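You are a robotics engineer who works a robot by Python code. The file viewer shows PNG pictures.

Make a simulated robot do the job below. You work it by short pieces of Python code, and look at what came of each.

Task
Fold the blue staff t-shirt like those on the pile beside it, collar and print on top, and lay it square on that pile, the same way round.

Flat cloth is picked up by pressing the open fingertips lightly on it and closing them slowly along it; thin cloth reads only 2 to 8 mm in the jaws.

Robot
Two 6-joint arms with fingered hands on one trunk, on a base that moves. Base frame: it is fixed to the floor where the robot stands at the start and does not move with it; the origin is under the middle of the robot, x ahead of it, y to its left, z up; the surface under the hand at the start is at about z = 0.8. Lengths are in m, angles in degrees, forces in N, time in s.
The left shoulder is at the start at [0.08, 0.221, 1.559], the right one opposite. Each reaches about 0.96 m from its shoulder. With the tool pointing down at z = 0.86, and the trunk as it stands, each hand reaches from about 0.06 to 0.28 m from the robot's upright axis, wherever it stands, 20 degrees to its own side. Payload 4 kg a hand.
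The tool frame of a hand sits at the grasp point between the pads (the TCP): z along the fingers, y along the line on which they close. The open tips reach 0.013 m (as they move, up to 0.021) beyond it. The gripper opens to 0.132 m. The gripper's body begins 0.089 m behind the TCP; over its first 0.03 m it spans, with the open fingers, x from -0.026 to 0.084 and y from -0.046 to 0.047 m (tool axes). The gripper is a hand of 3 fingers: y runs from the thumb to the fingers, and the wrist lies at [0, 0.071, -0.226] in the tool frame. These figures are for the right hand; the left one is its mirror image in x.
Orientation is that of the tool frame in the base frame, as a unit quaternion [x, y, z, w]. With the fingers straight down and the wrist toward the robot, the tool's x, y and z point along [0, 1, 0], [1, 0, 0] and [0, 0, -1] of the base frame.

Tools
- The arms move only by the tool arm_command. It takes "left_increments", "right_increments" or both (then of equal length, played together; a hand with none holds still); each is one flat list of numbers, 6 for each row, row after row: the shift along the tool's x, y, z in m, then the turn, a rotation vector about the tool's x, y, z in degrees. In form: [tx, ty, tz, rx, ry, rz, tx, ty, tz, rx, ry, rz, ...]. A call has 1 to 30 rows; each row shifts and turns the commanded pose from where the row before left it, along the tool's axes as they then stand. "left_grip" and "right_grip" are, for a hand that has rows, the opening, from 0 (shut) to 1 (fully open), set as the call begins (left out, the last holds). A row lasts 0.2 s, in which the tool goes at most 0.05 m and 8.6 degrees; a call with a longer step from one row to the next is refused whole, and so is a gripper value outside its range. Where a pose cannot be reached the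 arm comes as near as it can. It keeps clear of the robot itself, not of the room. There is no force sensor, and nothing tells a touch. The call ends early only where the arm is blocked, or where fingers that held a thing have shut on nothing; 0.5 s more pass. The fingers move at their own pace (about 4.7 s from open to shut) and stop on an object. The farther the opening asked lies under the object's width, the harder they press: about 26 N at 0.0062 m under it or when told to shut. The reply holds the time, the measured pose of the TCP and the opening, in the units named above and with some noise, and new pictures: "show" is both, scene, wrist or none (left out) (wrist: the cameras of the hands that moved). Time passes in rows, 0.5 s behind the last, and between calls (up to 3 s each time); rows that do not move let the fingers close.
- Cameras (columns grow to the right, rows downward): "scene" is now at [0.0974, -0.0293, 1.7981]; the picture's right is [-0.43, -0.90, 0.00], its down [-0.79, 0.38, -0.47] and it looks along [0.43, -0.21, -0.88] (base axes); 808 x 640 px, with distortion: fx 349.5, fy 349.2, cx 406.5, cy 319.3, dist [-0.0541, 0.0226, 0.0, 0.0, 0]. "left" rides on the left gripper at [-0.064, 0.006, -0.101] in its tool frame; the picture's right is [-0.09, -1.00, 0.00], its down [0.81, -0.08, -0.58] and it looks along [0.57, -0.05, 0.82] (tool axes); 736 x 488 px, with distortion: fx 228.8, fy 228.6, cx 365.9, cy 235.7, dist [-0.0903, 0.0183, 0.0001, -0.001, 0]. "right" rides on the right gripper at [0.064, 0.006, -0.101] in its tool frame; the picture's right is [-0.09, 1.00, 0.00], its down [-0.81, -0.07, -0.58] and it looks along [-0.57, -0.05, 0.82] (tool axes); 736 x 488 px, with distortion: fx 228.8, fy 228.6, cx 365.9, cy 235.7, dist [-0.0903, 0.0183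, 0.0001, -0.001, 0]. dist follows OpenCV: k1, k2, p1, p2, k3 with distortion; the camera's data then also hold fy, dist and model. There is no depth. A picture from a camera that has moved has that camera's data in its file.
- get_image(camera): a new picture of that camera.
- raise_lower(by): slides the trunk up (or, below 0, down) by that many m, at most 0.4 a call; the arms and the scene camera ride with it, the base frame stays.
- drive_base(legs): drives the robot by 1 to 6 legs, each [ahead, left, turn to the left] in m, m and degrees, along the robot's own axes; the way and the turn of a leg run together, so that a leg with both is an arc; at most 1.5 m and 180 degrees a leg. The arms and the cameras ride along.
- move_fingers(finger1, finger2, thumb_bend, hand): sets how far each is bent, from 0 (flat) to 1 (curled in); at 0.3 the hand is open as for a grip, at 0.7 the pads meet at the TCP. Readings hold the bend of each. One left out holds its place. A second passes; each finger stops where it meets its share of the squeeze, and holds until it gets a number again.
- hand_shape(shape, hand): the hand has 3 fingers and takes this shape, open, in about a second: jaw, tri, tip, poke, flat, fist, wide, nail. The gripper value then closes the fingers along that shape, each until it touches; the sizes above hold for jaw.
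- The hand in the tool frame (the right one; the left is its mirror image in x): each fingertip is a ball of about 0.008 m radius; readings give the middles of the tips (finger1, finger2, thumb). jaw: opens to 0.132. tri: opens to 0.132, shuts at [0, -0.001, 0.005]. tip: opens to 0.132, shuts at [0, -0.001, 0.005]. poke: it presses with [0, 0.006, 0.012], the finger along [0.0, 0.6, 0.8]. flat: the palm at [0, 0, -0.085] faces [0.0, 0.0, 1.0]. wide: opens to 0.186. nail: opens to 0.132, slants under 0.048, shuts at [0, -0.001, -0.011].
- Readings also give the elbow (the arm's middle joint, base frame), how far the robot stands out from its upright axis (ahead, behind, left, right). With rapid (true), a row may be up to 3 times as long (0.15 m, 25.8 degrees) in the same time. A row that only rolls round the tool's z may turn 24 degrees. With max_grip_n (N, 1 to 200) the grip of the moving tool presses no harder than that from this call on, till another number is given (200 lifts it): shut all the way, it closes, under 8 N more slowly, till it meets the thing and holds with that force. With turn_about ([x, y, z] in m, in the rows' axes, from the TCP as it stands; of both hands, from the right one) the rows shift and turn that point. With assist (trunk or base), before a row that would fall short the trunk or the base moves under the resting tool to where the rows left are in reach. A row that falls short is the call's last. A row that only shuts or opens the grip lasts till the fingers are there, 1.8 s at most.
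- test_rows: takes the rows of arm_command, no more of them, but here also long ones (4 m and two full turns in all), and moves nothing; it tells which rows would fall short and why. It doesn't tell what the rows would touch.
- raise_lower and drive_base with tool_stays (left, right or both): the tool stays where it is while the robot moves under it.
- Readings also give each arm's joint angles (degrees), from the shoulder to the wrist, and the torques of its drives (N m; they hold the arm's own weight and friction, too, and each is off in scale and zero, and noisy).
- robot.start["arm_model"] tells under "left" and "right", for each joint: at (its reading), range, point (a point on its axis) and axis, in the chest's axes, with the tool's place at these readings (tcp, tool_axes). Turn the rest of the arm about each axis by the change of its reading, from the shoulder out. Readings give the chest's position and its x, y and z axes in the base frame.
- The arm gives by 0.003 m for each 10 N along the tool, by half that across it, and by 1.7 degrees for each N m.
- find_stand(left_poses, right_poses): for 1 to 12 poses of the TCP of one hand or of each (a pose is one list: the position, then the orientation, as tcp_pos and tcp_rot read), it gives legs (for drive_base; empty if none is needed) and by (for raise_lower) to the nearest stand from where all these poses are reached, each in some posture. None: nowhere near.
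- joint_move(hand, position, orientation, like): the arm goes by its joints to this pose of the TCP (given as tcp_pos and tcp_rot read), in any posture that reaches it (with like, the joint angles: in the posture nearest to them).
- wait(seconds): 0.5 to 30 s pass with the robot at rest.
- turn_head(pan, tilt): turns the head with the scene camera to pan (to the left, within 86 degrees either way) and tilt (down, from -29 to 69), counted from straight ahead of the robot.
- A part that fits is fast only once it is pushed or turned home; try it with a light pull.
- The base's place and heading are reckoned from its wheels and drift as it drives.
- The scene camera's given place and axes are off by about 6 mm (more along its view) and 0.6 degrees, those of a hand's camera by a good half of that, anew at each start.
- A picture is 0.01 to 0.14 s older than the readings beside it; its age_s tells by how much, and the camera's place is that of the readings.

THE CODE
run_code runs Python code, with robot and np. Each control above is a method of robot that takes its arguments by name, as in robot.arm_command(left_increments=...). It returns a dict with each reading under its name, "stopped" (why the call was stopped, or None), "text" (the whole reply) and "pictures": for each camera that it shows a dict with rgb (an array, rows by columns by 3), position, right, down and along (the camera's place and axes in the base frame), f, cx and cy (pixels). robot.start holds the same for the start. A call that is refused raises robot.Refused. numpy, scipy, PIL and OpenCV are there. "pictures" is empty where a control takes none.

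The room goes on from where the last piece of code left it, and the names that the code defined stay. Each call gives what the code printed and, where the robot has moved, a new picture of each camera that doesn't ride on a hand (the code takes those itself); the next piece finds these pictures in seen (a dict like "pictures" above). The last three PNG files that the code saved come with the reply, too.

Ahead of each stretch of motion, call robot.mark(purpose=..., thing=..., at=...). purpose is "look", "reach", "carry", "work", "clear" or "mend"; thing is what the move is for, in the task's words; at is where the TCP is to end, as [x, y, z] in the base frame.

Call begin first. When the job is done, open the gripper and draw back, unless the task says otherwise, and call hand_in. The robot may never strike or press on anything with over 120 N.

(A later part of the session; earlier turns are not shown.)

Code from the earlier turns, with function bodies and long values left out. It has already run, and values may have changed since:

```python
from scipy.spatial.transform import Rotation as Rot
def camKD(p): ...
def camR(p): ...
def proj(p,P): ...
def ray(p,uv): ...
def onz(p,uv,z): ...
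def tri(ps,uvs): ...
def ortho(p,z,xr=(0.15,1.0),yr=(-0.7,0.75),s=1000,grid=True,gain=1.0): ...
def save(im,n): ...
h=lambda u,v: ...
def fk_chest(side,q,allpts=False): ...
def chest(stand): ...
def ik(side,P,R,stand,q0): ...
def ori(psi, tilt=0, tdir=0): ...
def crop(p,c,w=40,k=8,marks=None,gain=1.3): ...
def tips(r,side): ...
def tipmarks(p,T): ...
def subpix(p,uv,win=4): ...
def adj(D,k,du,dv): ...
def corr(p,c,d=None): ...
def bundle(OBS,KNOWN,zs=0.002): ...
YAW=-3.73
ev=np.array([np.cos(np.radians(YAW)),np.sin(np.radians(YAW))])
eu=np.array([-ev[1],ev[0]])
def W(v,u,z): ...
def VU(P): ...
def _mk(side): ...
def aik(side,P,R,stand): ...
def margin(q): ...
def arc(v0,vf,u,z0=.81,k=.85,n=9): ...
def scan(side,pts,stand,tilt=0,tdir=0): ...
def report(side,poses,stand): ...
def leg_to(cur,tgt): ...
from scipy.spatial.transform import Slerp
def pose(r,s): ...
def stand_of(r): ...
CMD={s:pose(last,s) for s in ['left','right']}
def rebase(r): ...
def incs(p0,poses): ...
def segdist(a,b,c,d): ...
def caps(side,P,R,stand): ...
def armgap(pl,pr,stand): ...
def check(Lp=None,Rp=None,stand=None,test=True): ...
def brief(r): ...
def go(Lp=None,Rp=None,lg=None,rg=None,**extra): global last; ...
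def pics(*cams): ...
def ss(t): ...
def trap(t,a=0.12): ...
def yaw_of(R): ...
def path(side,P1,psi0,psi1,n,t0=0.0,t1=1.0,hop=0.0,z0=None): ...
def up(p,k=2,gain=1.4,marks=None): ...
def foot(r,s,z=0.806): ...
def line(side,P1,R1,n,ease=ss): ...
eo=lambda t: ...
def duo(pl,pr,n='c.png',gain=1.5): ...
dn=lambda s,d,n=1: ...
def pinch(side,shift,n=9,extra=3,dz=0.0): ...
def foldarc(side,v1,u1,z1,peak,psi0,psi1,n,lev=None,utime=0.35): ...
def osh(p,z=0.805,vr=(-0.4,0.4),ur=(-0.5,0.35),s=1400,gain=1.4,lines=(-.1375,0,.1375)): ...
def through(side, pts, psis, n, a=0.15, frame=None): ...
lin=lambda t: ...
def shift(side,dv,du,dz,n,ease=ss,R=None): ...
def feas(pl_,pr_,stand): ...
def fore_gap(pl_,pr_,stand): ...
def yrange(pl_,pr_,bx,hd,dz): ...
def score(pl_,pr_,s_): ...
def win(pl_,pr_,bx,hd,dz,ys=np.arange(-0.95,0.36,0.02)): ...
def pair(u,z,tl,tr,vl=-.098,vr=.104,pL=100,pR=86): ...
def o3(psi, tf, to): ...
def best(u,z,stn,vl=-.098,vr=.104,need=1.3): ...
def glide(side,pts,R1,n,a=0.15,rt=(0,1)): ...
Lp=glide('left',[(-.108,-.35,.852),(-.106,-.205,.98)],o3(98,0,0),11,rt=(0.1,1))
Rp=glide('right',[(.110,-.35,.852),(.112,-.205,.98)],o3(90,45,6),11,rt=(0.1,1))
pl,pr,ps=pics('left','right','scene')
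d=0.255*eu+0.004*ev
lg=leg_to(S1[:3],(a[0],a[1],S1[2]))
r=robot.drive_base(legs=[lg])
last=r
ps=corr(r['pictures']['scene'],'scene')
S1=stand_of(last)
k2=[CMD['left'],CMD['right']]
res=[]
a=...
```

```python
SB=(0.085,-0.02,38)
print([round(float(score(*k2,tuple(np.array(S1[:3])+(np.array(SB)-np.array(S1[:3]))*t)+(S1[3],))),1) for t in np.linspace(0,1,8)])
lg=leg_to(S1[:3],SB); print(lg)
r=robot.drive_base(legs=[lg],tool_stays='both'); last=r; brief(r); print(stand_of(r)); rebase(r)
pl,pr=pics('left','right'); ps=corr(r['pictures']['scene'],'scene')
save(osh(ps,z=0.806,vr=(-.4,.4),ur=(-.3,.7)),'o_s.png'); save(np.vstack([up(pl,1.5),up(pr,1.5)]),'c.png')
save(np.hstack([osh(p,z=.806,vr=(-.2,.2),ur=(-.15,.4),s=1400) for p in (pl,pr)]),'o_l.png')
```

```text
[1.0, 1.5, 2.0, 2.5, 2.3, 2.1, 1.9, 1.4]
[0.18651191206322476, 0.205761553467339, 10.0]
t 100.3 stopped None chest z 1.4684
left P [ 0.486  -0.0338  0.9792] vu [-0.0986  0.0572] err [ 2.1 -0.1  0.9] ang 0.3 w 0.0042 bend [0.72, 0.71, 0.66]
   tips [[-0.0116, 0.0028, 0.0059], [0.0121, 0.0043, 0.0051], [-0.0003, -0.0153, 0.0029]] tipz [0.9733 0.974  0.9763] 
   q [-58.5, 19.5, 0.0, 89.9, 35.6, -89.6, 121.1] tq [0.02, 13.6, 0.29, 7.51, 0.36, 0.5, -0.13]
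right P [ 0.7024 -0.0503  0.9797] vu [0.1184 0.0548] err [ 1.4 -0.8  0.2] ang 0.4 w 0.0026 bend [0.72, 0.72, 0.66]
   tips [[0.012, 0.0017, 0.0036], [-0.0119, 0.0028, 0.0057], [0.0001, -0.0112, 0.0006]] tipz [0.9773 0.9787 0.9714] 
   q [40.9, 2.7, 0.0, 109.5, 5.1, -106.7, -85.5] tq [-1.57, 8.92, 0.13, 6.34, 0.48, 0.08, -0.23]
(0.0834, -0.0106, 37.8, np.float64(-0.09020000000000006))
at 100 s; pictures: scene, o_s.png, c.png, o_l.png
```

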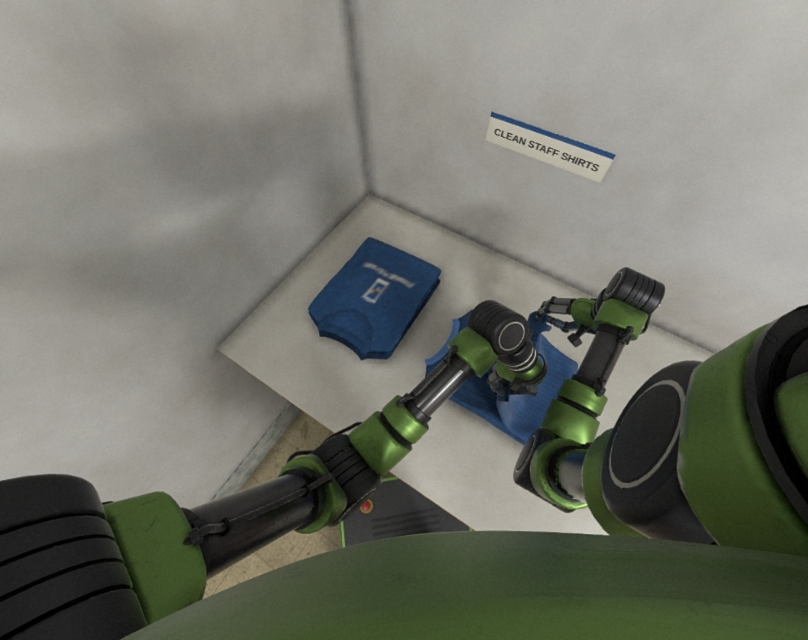

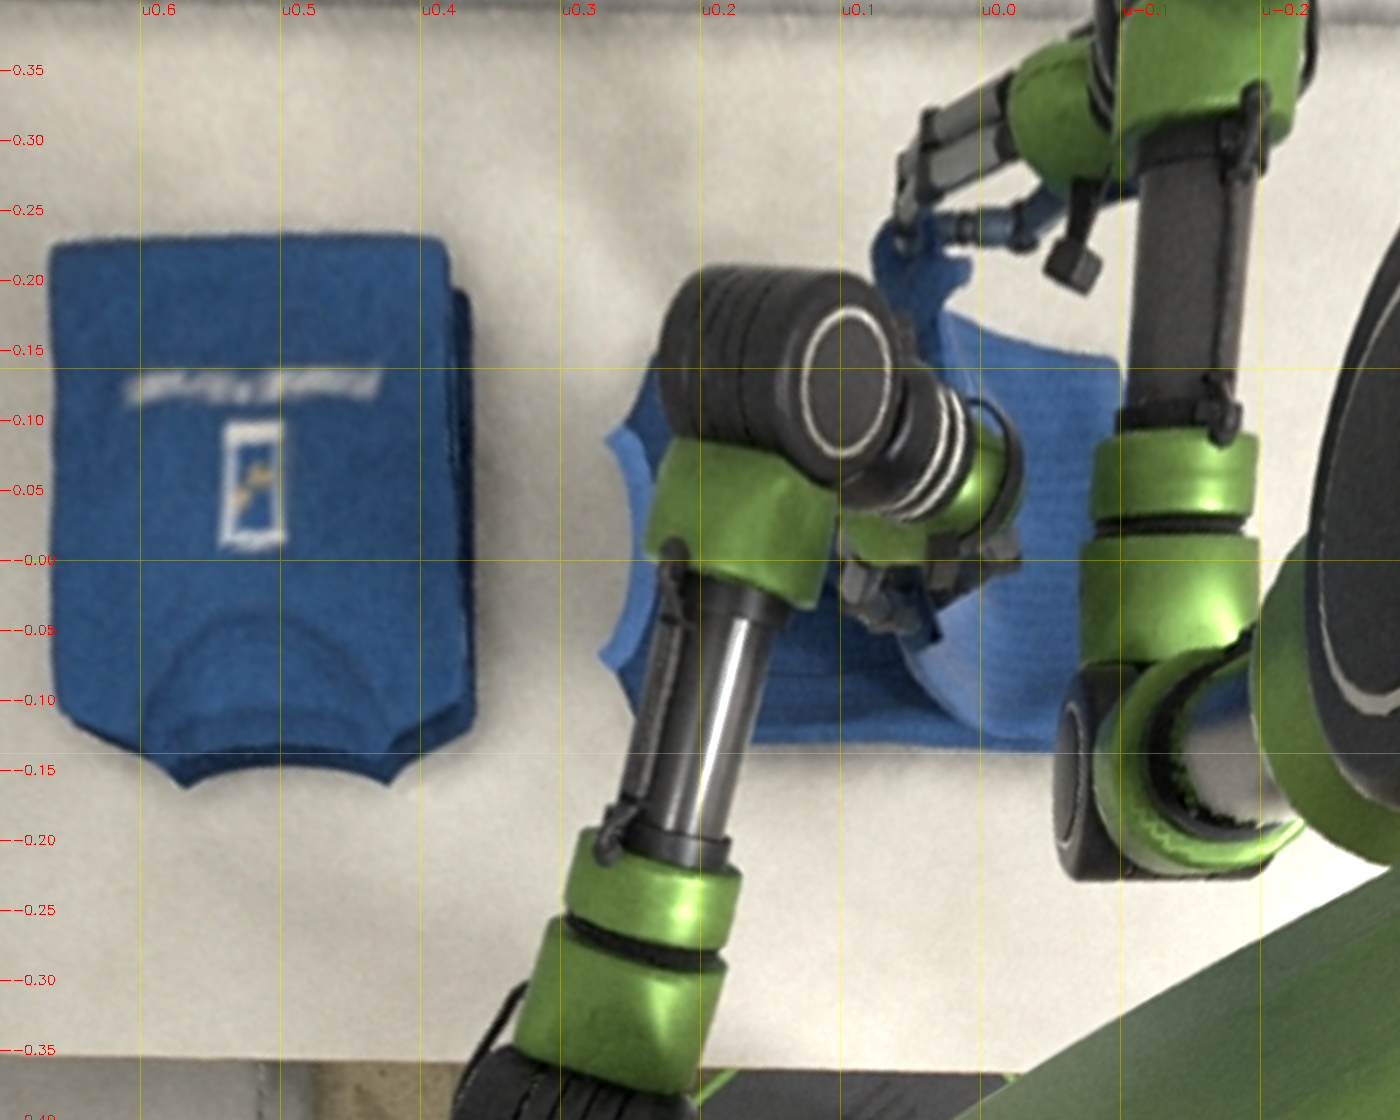

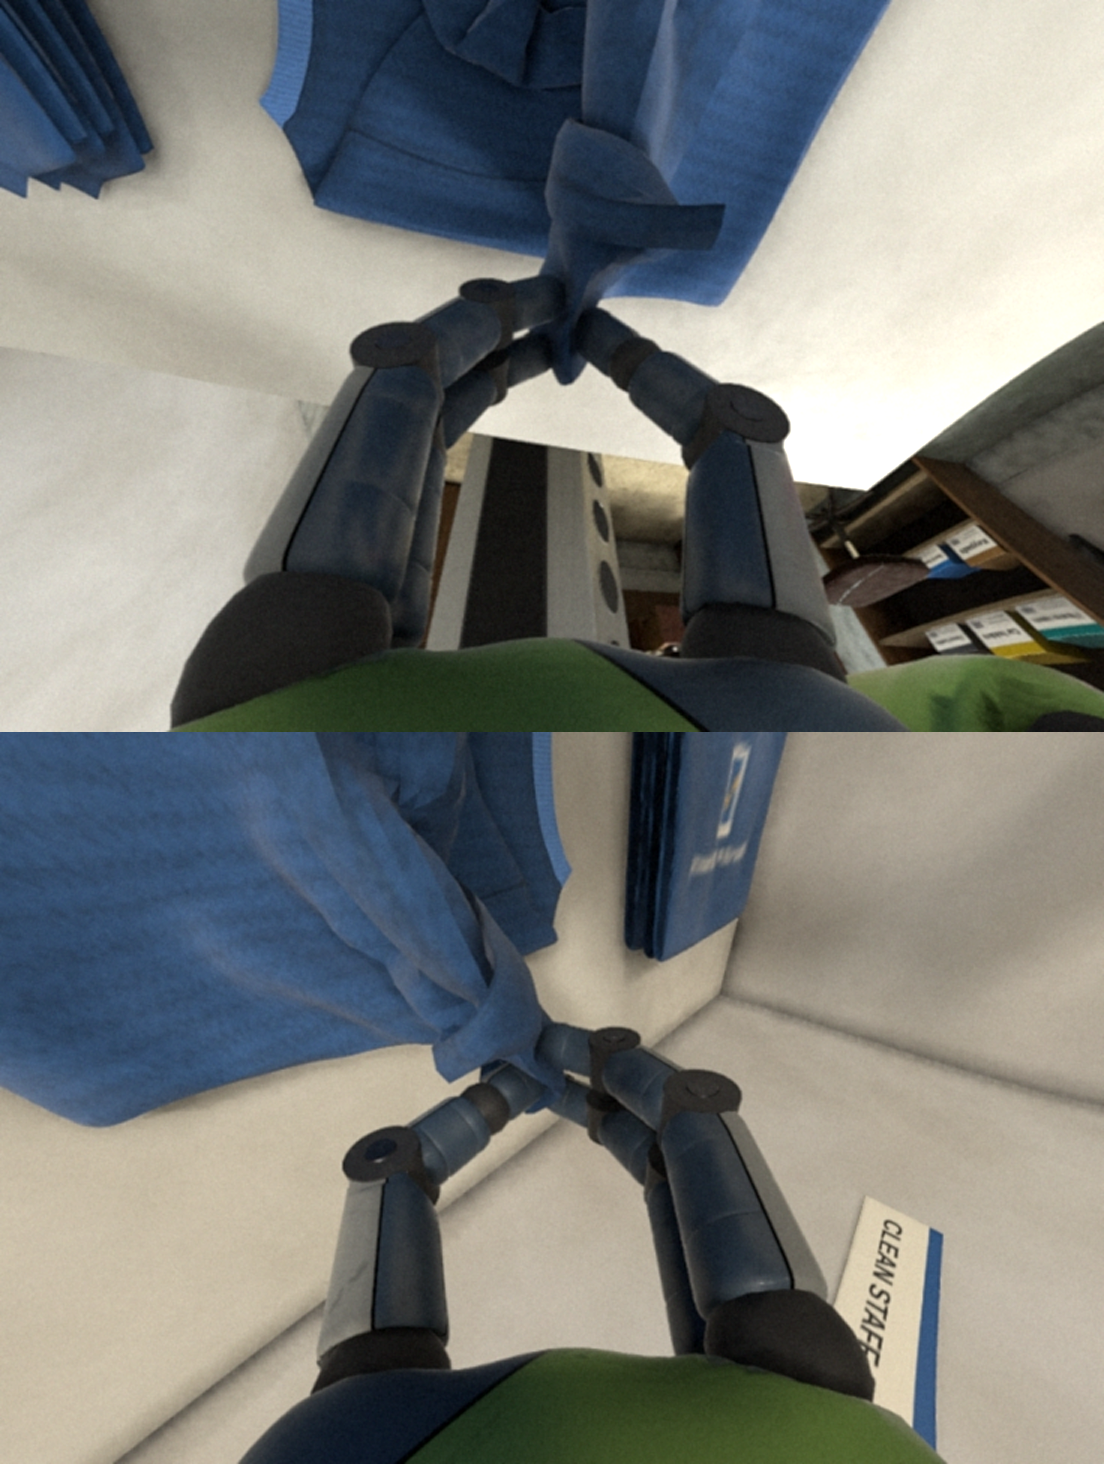

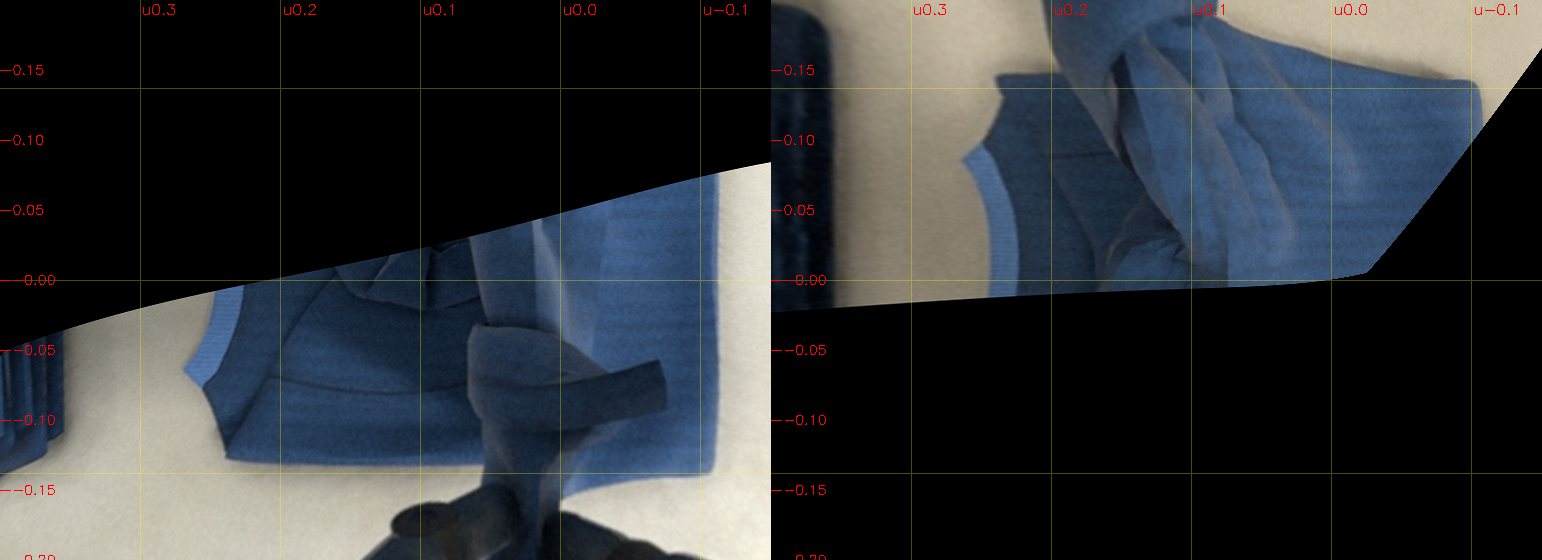

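```python
Lp=glide('left',[(-.099,.132,.903),(-.099,.188,.834)],o3(96,0,0),12); Rp=glide('right',[(.119,.132,.903),(.119,.188,.834)],o3(88,0,0),12,rt=(0.05,1))
kw=check(Lp,Rp); print([round(float(score(a,b,stand_of(last))),1) for a,b in zip(Lp,Rp)])
tr=robot.test_rows(**kw)['text']
if tr.startswith('every row'):
    r=go(Lp,Rp)
    pl,pr,ps=pics('left','right','scene')
    save(osh(ps,z=0.81,vr=(-.25,.25),ur=(-.2,.4)),'o_s.png'); save(np.vstack([up(pl,1.5),up(pr,1.5)]),'c.png')
    save(np.hstack([osh(p,z=.81,vr=(-.2,.2),ur=(-.15,.35),s=1500) for p in (pl,pr)]),'o_l.png')
```

```text
left 12 rows; max step 0.019 m 0.2 deg; marg 25(j5) jump 3 D 0.632 elbz 1.12 min|q6| 82
right 12 rows; max step 0.019 m 4.7 deg; marg 7(j5) jump 8 D 0.664 elbz 1.10 min|q6| 105
arm gap 0.020
every row is in reach
left fingertips at the last pose, as now bent (base frame): [[0.506, 0.1, 0.829], [0.482, 0.1, 0.829], [0.494, 0.081, 0.831]]
right fingertips at the last pose, as now bent (base frame): [[0.7, 0.086, 0.83], [0.724, 0.083, 0.828], [0.71, 0.072, 0.833]]
[1.3, 1.6, 1.9, 1.9, 1.8, 1.6, 1.5, 1.4, 1.3, 1.3, 1.4, 1.5]
t 103.5 stopped None chest z 1.4685
left P [0.4942 0.0965 0.8341] vu [-0.0989  0.1877] err [ 0.0957 -0.2611  0.1   ] ang 0.3 w 0.0042 bend [0.72, 0.71, 0.65]
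   tips [[-0.0116, 0.0028, 0.0059], [0.0126, 0.0051, 0.0053], [-0.0003, -0.0153, 0.0029]] tipz [0.8282 0.8288 0.8313] 
   q [-43.3, 15.7, 0.0, 71.1, 40.1, -82.3, 93.7] tq [0.02, 12.04, 0.42, 6.8, 0.1, 0.09, -0.17]
right P [0.7118 0.0819 0.8343] vu [0.1192 0.1873] err [ 0.1575 -0.6792  0.3   ] ang 0.4 w 0.0027 bend [0.72, 0.72, 0.66]
   tips [[0.012, 0.0017, 0.0036], [-0.0116, 0.0013, 0.0053], [0.0005, -0.0109, 0.0024]] tipz [0.8306 0.8291 0.8319] 
   q [4.0, 23.4, 0.0, 59.9, -31.8, -108.1, -53.7] tq [-2.15, 15.55, 0.49, 5.96, 0.05, 0.02, -0.31]
at 104 s; pictures: scene, o_s.png, c.png, o_l.png
```

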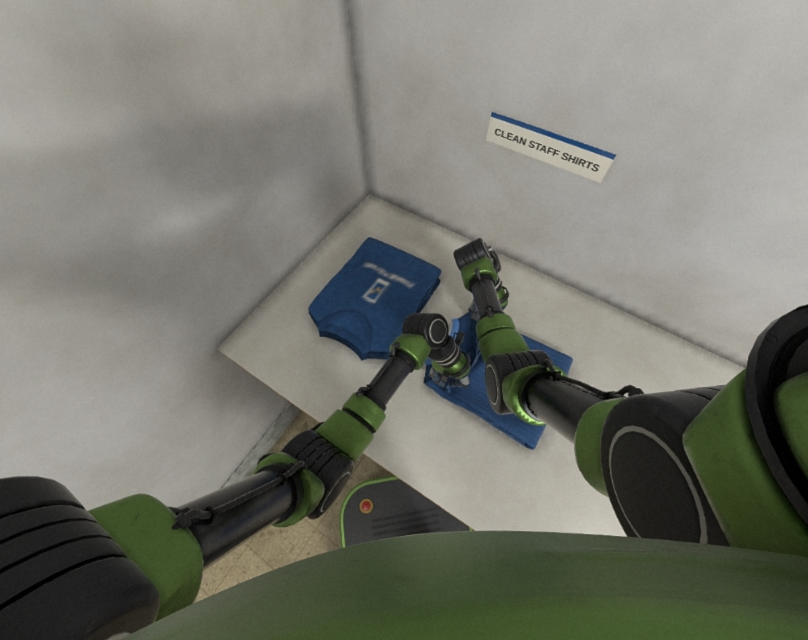

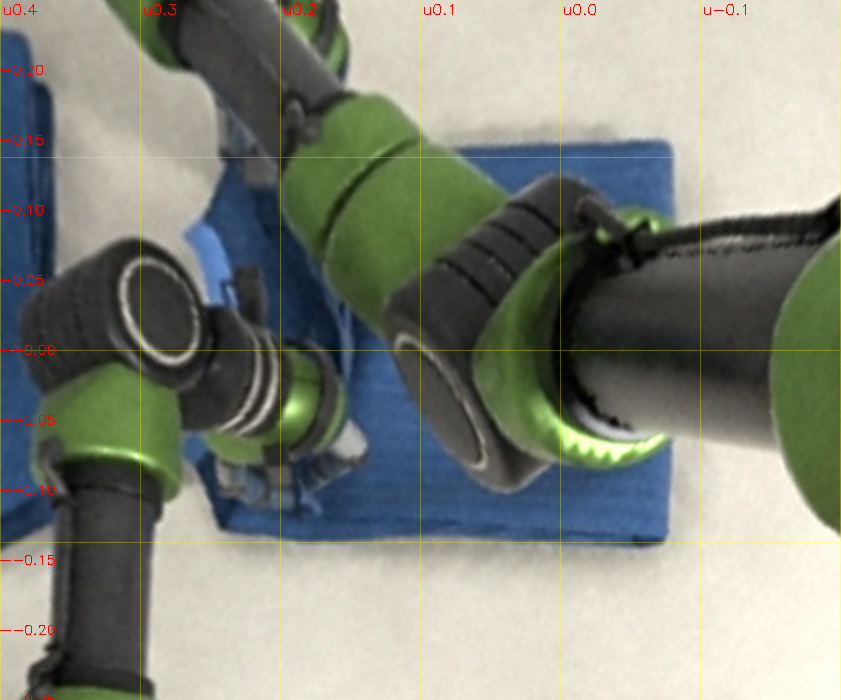

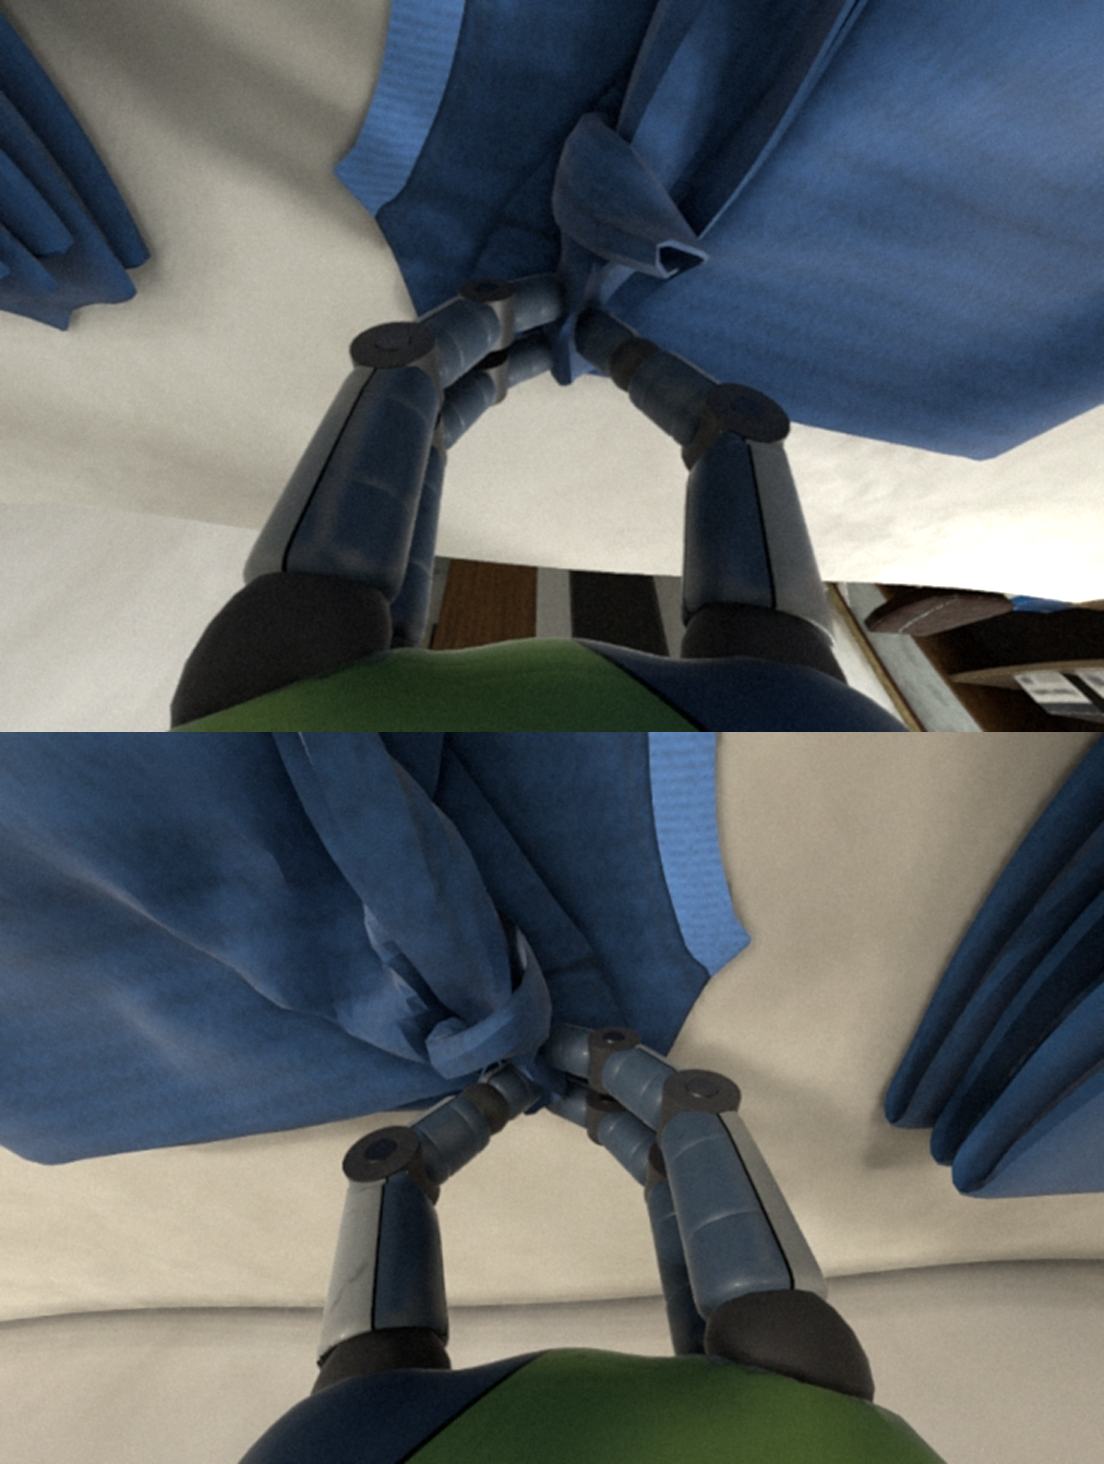

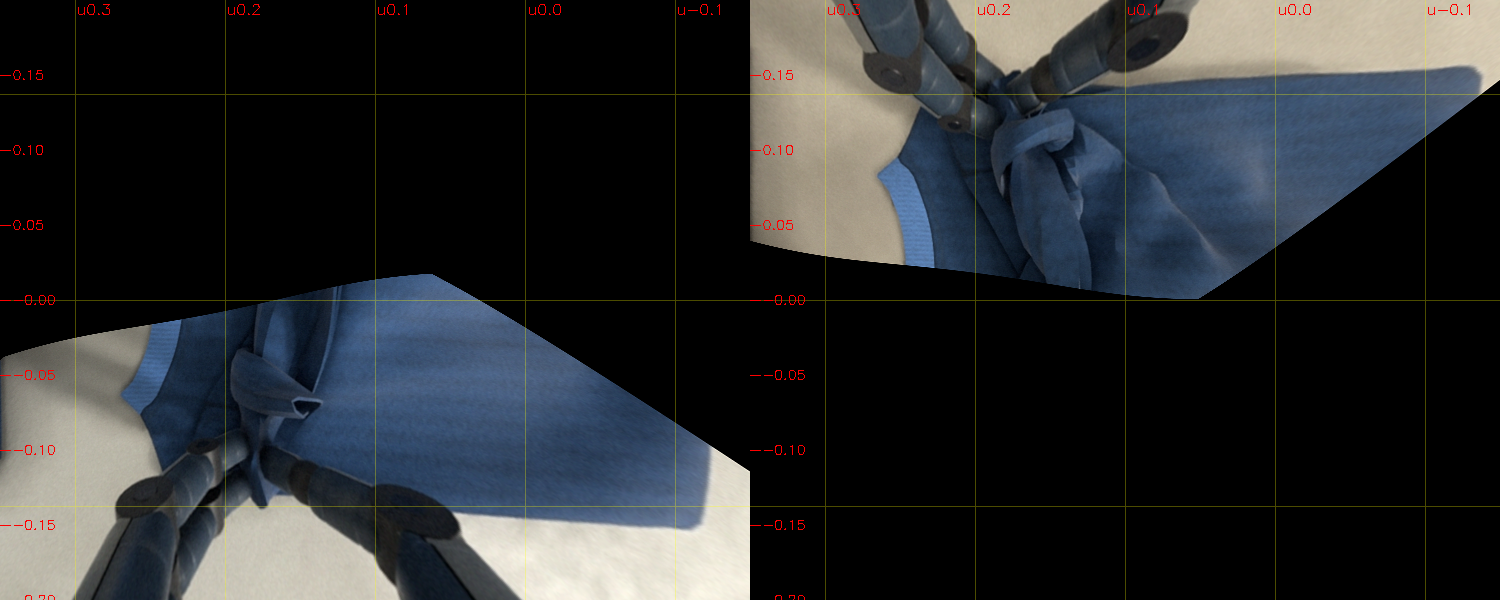

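```python
OP4=0.05
Lp=shift('left',0,0.012,0.004,6,lin); Rp=shift('right',0,0.012,0.004,6,lin)
def more(ps,dv,du,dz,R1,n):
    P,Ra=ps[-1]; sl=Slerp([0,1],Rot.from_matrix([Ra,R1]))
    return ps+[(P+np.r_[dv*ev+du*eu,dz]*float(ss(i/n)),sl(float(ss(i/n))).as_matrix()) for i in range(1,n+1)]
Lp=more(Lp,-0.008,0,0.05,o3(96,10,0),5); Rp=more(Rp,0.001,0,0.05,o3(88,12,0),5)
kw=check(Lp,Rp)
robot.mark(purpose='clear',thing='hem of the blue t-shirt',at=list(Lp[-1][0]))
if robot.test_rows(**kw)['text'].startswith('every row'):
    r=go(Lp,Rp,OP4/.132,OP4/.132)
    pl,pr=pics('left','right'); save(np.vstack([up(pl,1.5),up(pr,1.5)]),'c.png')
```

```text
left 11 rows; max step 0.015 m 3.0 deg; marg 25(j5) jump 4 D 0.632 elbz 1.12 min|q6| 82
right 11 rows; max step 0.015 m 3.6 deg; marg 3(j5) jump 6 D 0.668 elbz 1.13 min|q6| 107
arm gap 0.027
every row is in reach
left fingertips at the last pose, as now bent (base frame): [[0.499, 0.113, 0.884], [0.475, 0.114, 0.884], [0.487, 0.095, 0.883]]
right fingertips at the last pose, as now bent (base frame): [[0.701, 0.099, 0.884], [0.725, 0.095, 0.883], [0.712, 0.084, 0.884]]
t 106.4 stopped None chest z 1.4684
left P [0.4871 0.1094 0.8882] vu [-0.1068  0.2002] err [0.1981 0.1439 0.2   ] ang 0.2 w 0.0503 bend [0.55, 0.54, 0.55]
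   tips [[-0.0123, 0.0323, 0.005], [0.0119, 0.0343, 0.0059], [-0.0007, -0.0342, 0.0043]] tipz [0.8891 0.8881 0.8781] 
   q [-46.8, 14.1, 0.0, 83.9, 29.1, -90.5, 103.1] tq [0.08, 12.34, 0.59, 7.51, 0.13, 0.09, -0.16]
right P [0.7137 0.0942 0.8876] vu [0.1203 0.1997] err [ 0.2789 -0.2887 -0.4   ] ang 0.2 w 0.0504 bend [0.55, 0.55, 0.55]
   tips [[0.012, 0.0329, 0.0048], [-0.0127, 0.0334, 0.005], [0.0005, -0.0343, 0.004]] tipz [0.8897 0.8895 0.8767] 
   q [7.4, 18.6, 0.0, 77.7, -24.2, -112.0, -60.0] tq [-1.95, 13.7, 0.63, 6.07, -0.02, -0.09, -0.26]
at 107 s; pictures: scene, c.png
```

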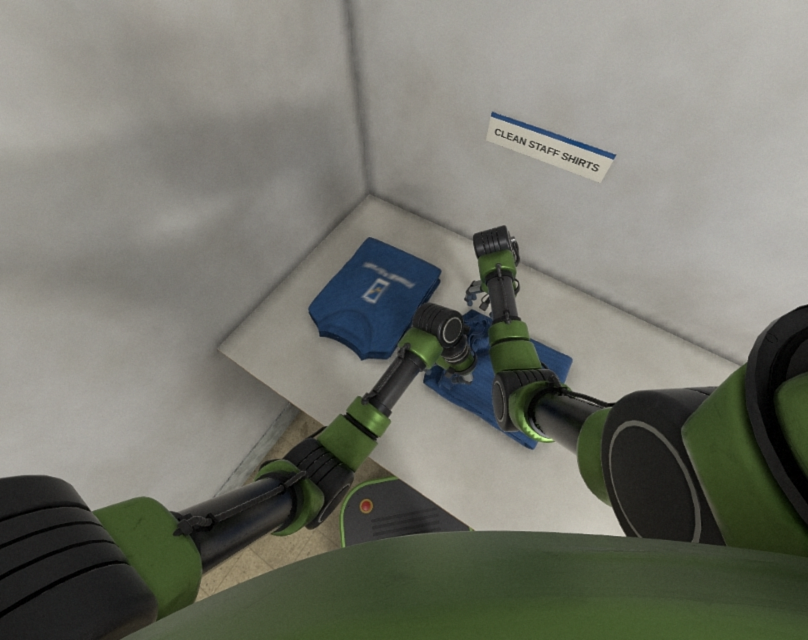

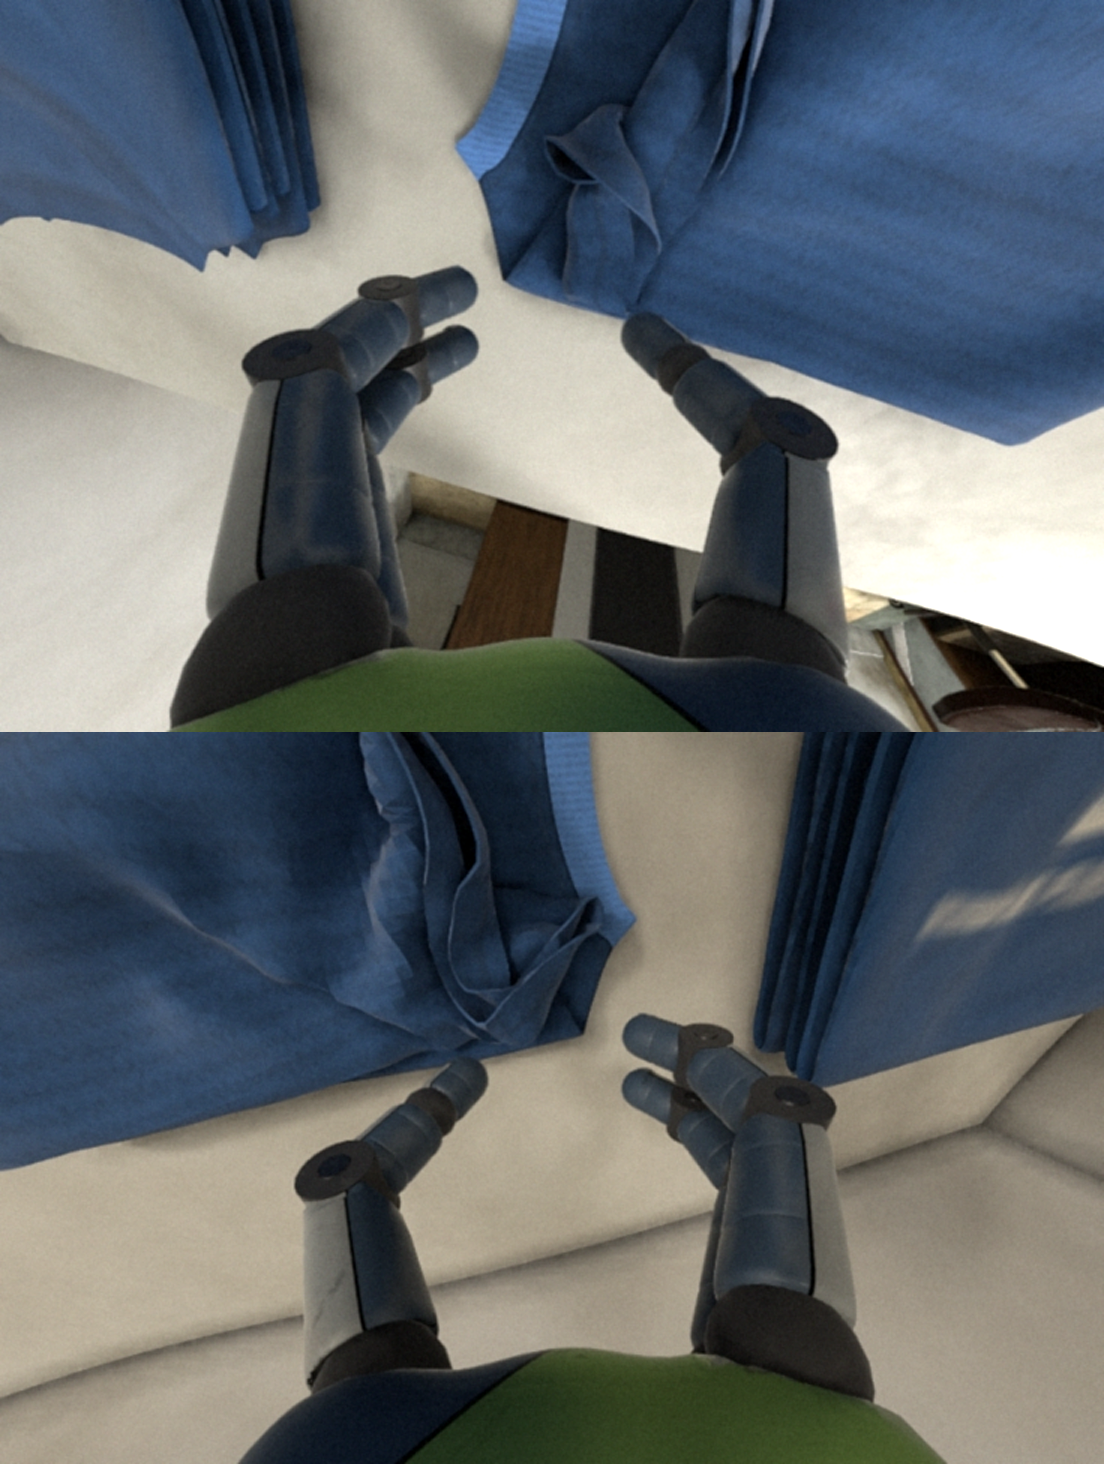

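```python
ps=pics('scene')[0]; psB=ps
save(osh(ps,z=0.852,vr=(-.2,.26),ur=(.32,.70),s=2200,lines=(-.15,-.1,0,.1,.2)),'o_s.png')
def oT(psi,t,tdir): return ori(psi+YAW,t,tdir+YAW)
def sc1(side,P,R,stn):
    a=aik(side,P,R,stn)
    if a is None: return -9
    m=margin(a[0]); D=np.linalg.norm(a[3]-a[1])
    return min(m/5,(0.721-D)/0.01,(a[2][2]-0.90)/0.04,(D-0.27)/0.04)
UP=0.505
res=[]
for bx in [-0.02,0.03,0.08,0.12]:
  for by in [0.15,0.22,0.29,0.35]:
    for hd in [0,10,20,30]:
      for dz in [0.02,-0.04,-0.09,-0.14]:
        stn=(bx,by,hd,dz)
        e=min(max(sc1(sd,W(.185,UP+du,.875),oT(p,t,0),stn) for p in (-12,0,12) for t in (20,)) for sd,du in (('left',.114),('right',-.114)))
        if e<1: continue
        s0=min(max(sc1(sd,W(-.19,UP+du,1.15),oT(0,t,0),stn) for t in (40,50,60,70)) for sd,du in (('left',.114),('right',-.114)))
        res.append((round(float(min(e,s0)),1),round(float(e),1),round(float(s0),1),stn))
for x in sorted(res,reverse=True)[:12]: print(x)
```

```text
(-3.2, 1.3, -3.2, (0.12, 0.29, 0, -0.09))
(-3.3, 2.5, -3.3, (0.12, 0.35, 0, -0.09))
(-3.7, 1.1, -3.7, (0.12, 0.22, 0, -0.14))
(-4.0, 1.7, -4.0, (0.12, 0.22, 10, -0.14))
(-4.2, 1.4, -4.2, (0.08, 0.35, 0, -0.14))
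(-4.3, 1.0, -4.3, (0.12, 0.29, 10, -0.14))
at 107 s; pictures: o_s.png
```

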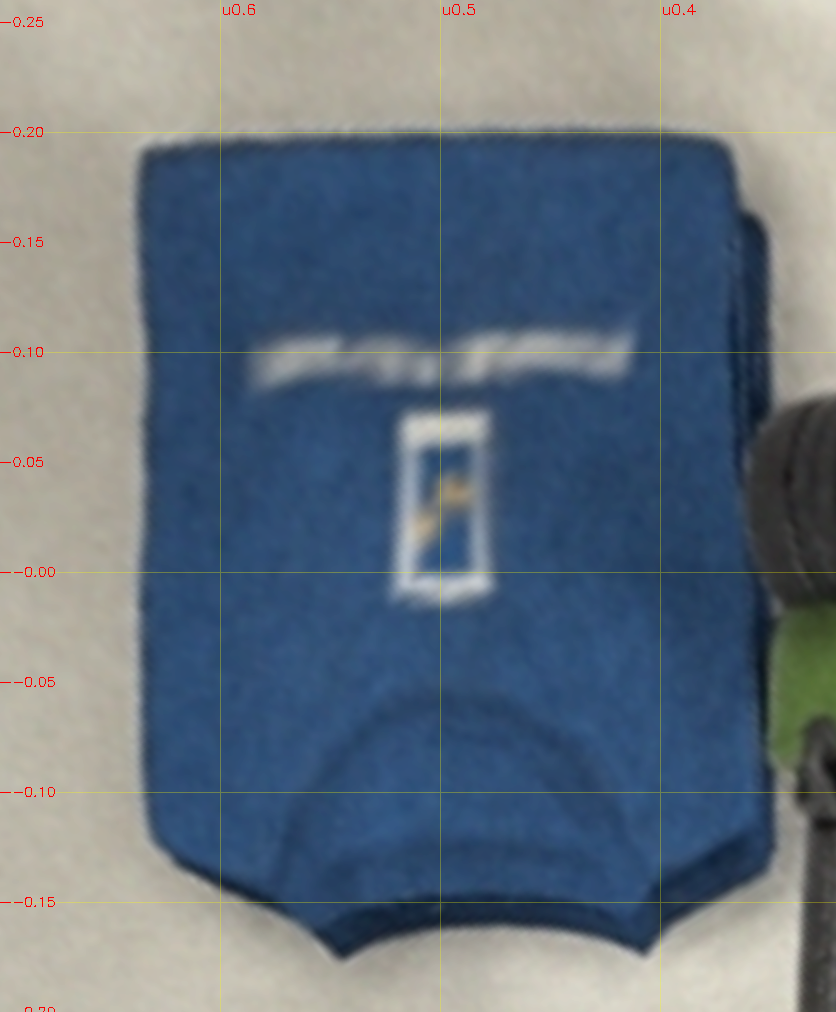

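```python
S1=stand_of(last)
for du in [-0.26,-0.28,-0.30,-0.32,-0.35]:
    a=np.array(S1[:2])+du*eu; stn=(a[0],a[1],S1[2],S1[3])
    g=[round(float(score((W(-.108,u,z),o3(93,t,0)),(W(.12,u,z),o3(90,t,0)),stn)),1) for u,z,t in [(-.072,.85,12),(-.072,.82,12),(-.055,.82,22),(0,.9,35),(.05,1.0,50),(.09,1.08,62),(.12,1.16,72)]]
    print(du,g)
# lay: which stands suit which part
def lay_sc(v,z,stn,ts):
    return max((min(sc1('left',W(v,.497+.114,z),oT(1,t,1),stn),sc1('right',W(v,.497-.114,z),oT(1,t,1),stn)),t) for t in ts)
for stn in [(-0.20,0.30,0,-.09),(-0.15,0.30,0,-.09),(-0.10,0.30,0,-.09),(0.12,0.31,0,-.09),(0.14,0.31,0,-.09),(0.16,0.31,0,-.09)]:
    print(stn,[(v,)+tuple(round(float(x),1) for x in lay_sc(v,z,stn,ts)) for v,z,ts in [(-.25,1.15,(50,60,70,80)),(-.17,1.09,(40,50,60,70)),(0,1.01,(30,40,50,60)),(.06,.965,(30,40,50)),(.175,.875,(20,)),(.175,.875,(12,))]])
```

```text
-0.26 [1.2, 1.5, 0.9, 0.6, 1.0, -0.3, -1.3]
-0.28 [1.6, 1.9, 1.4, 1.0, 1.3, -0.2, -1.1]
-0.3 [2.1, 2.4, 1.8, 1.4, 1.3, -0.0, -0.9]
-0.32 [2.2, 2.8, 2.3, 1.8, 1.4, 0.1, -0.7]
-0.35 [2.5, 3.4, 2.9, 2.4, 1.5, 0.4, -0.3]
(-0.2, 0.3, 0, -0.09) [(-0.25, 2.0, 80.0), (-0.17, 4.5, 70.0), (0, 5.3, 60.0), (0.06, -9.0, 50.0), (0.175, -9.0, 20.0), (0.175, -9.0, 12.0)]
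(-0.15, 0.3, 0, -0.09) [(-0.25, 1.1, 80.0), (-0.17, 3.4, 70.0), (0, 6.1, 60.0), (0.06, 1.0, 50.0), (0.175, -9.0, 20.0), (0.175, -9.0, 12.0)]
(-0.1, 0.3, 0, -0.09) [(-0.25, -0.0, 80.0), (-0.17, 2.5, 70.0), (0, 5.5, 60.0), (0.06, 5.2, 50.0), (0.175, -9.0, 20.0), (0.175, -9.0, 12.0)]
(0.12, 0.31, 0, -0.09) [(-0.25, -4.5, 60.0), (-0.17, -1.2, 70.0), (0, 2.9, 60.0), (0.06, 3.1, 50.0), (0.175, 2.2, 20.0), (0.175, -9.0, 12.0)]
(0.14, 0.31, 0, -0.09) [(-0.25, -5.7, 50.0), (-0.17, -1.3, 70.0), (0, 2.6, 60.0), (0.06, 3.0, 50.0), (0.175, 1.6, 20.0), (0.175, 1.2, 12.0)]
(0.16, 0.31, 0, -0.09) [(-0.25, -5.9, 50.0), (-0.17, -1.4, 70.0), (0, 2.3, 60.0), (0.06, 3.0, 50.0), (0.175, 1.1, 20.0), (0.175, 0.4, 12.0)]
at 107 s; pictures: none, as the robot has not moved
```

```python
robot.mark(purpose='reach',thing='folded end of the blue t-shirt',at=list(W(-.108,-.07,.82)))
a=np.array(S1[:2])-0.315*eu; lg=leg_to(S1[:3],(a[0],a[1],S1[2]))
r=robot.drive_base(legs=[lg]); last=r; rebase(r); print(r['stopped'],stand_of(r),VU(CMD['left'][0]),VU(CMD['right'][0]))
pl,pr=pics('left','right'); ps=corr(r['pictures']['scene'],'scene')
save(osh(ps,z=0.815,vr=(-.25,.25),ur=(-.2,.4)),'o_s.png'); save(np.vstack([up(pl,1.5),up(pr,1.5)]),'c.png')
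save(np.hstack([osh(p,z=.815,vr=(-.2,.2),ur=(-.18,.15),s=2000,lines=(-.15,-.1,-.05,0,.05,.1,.15)) for p in (pl,pr)]),'o_l.png')
plC,prC,psC=pl,pr,ps
```

```text
None (0.0705, -0.3301, 37.3, np.float64(-0.09020000000000006)) [[-0.1005 -0.1163]] [[ 0.1268 -0.1174]]
at 109 s; pictures: scene, o_s.png, c.png, o_l.png
```

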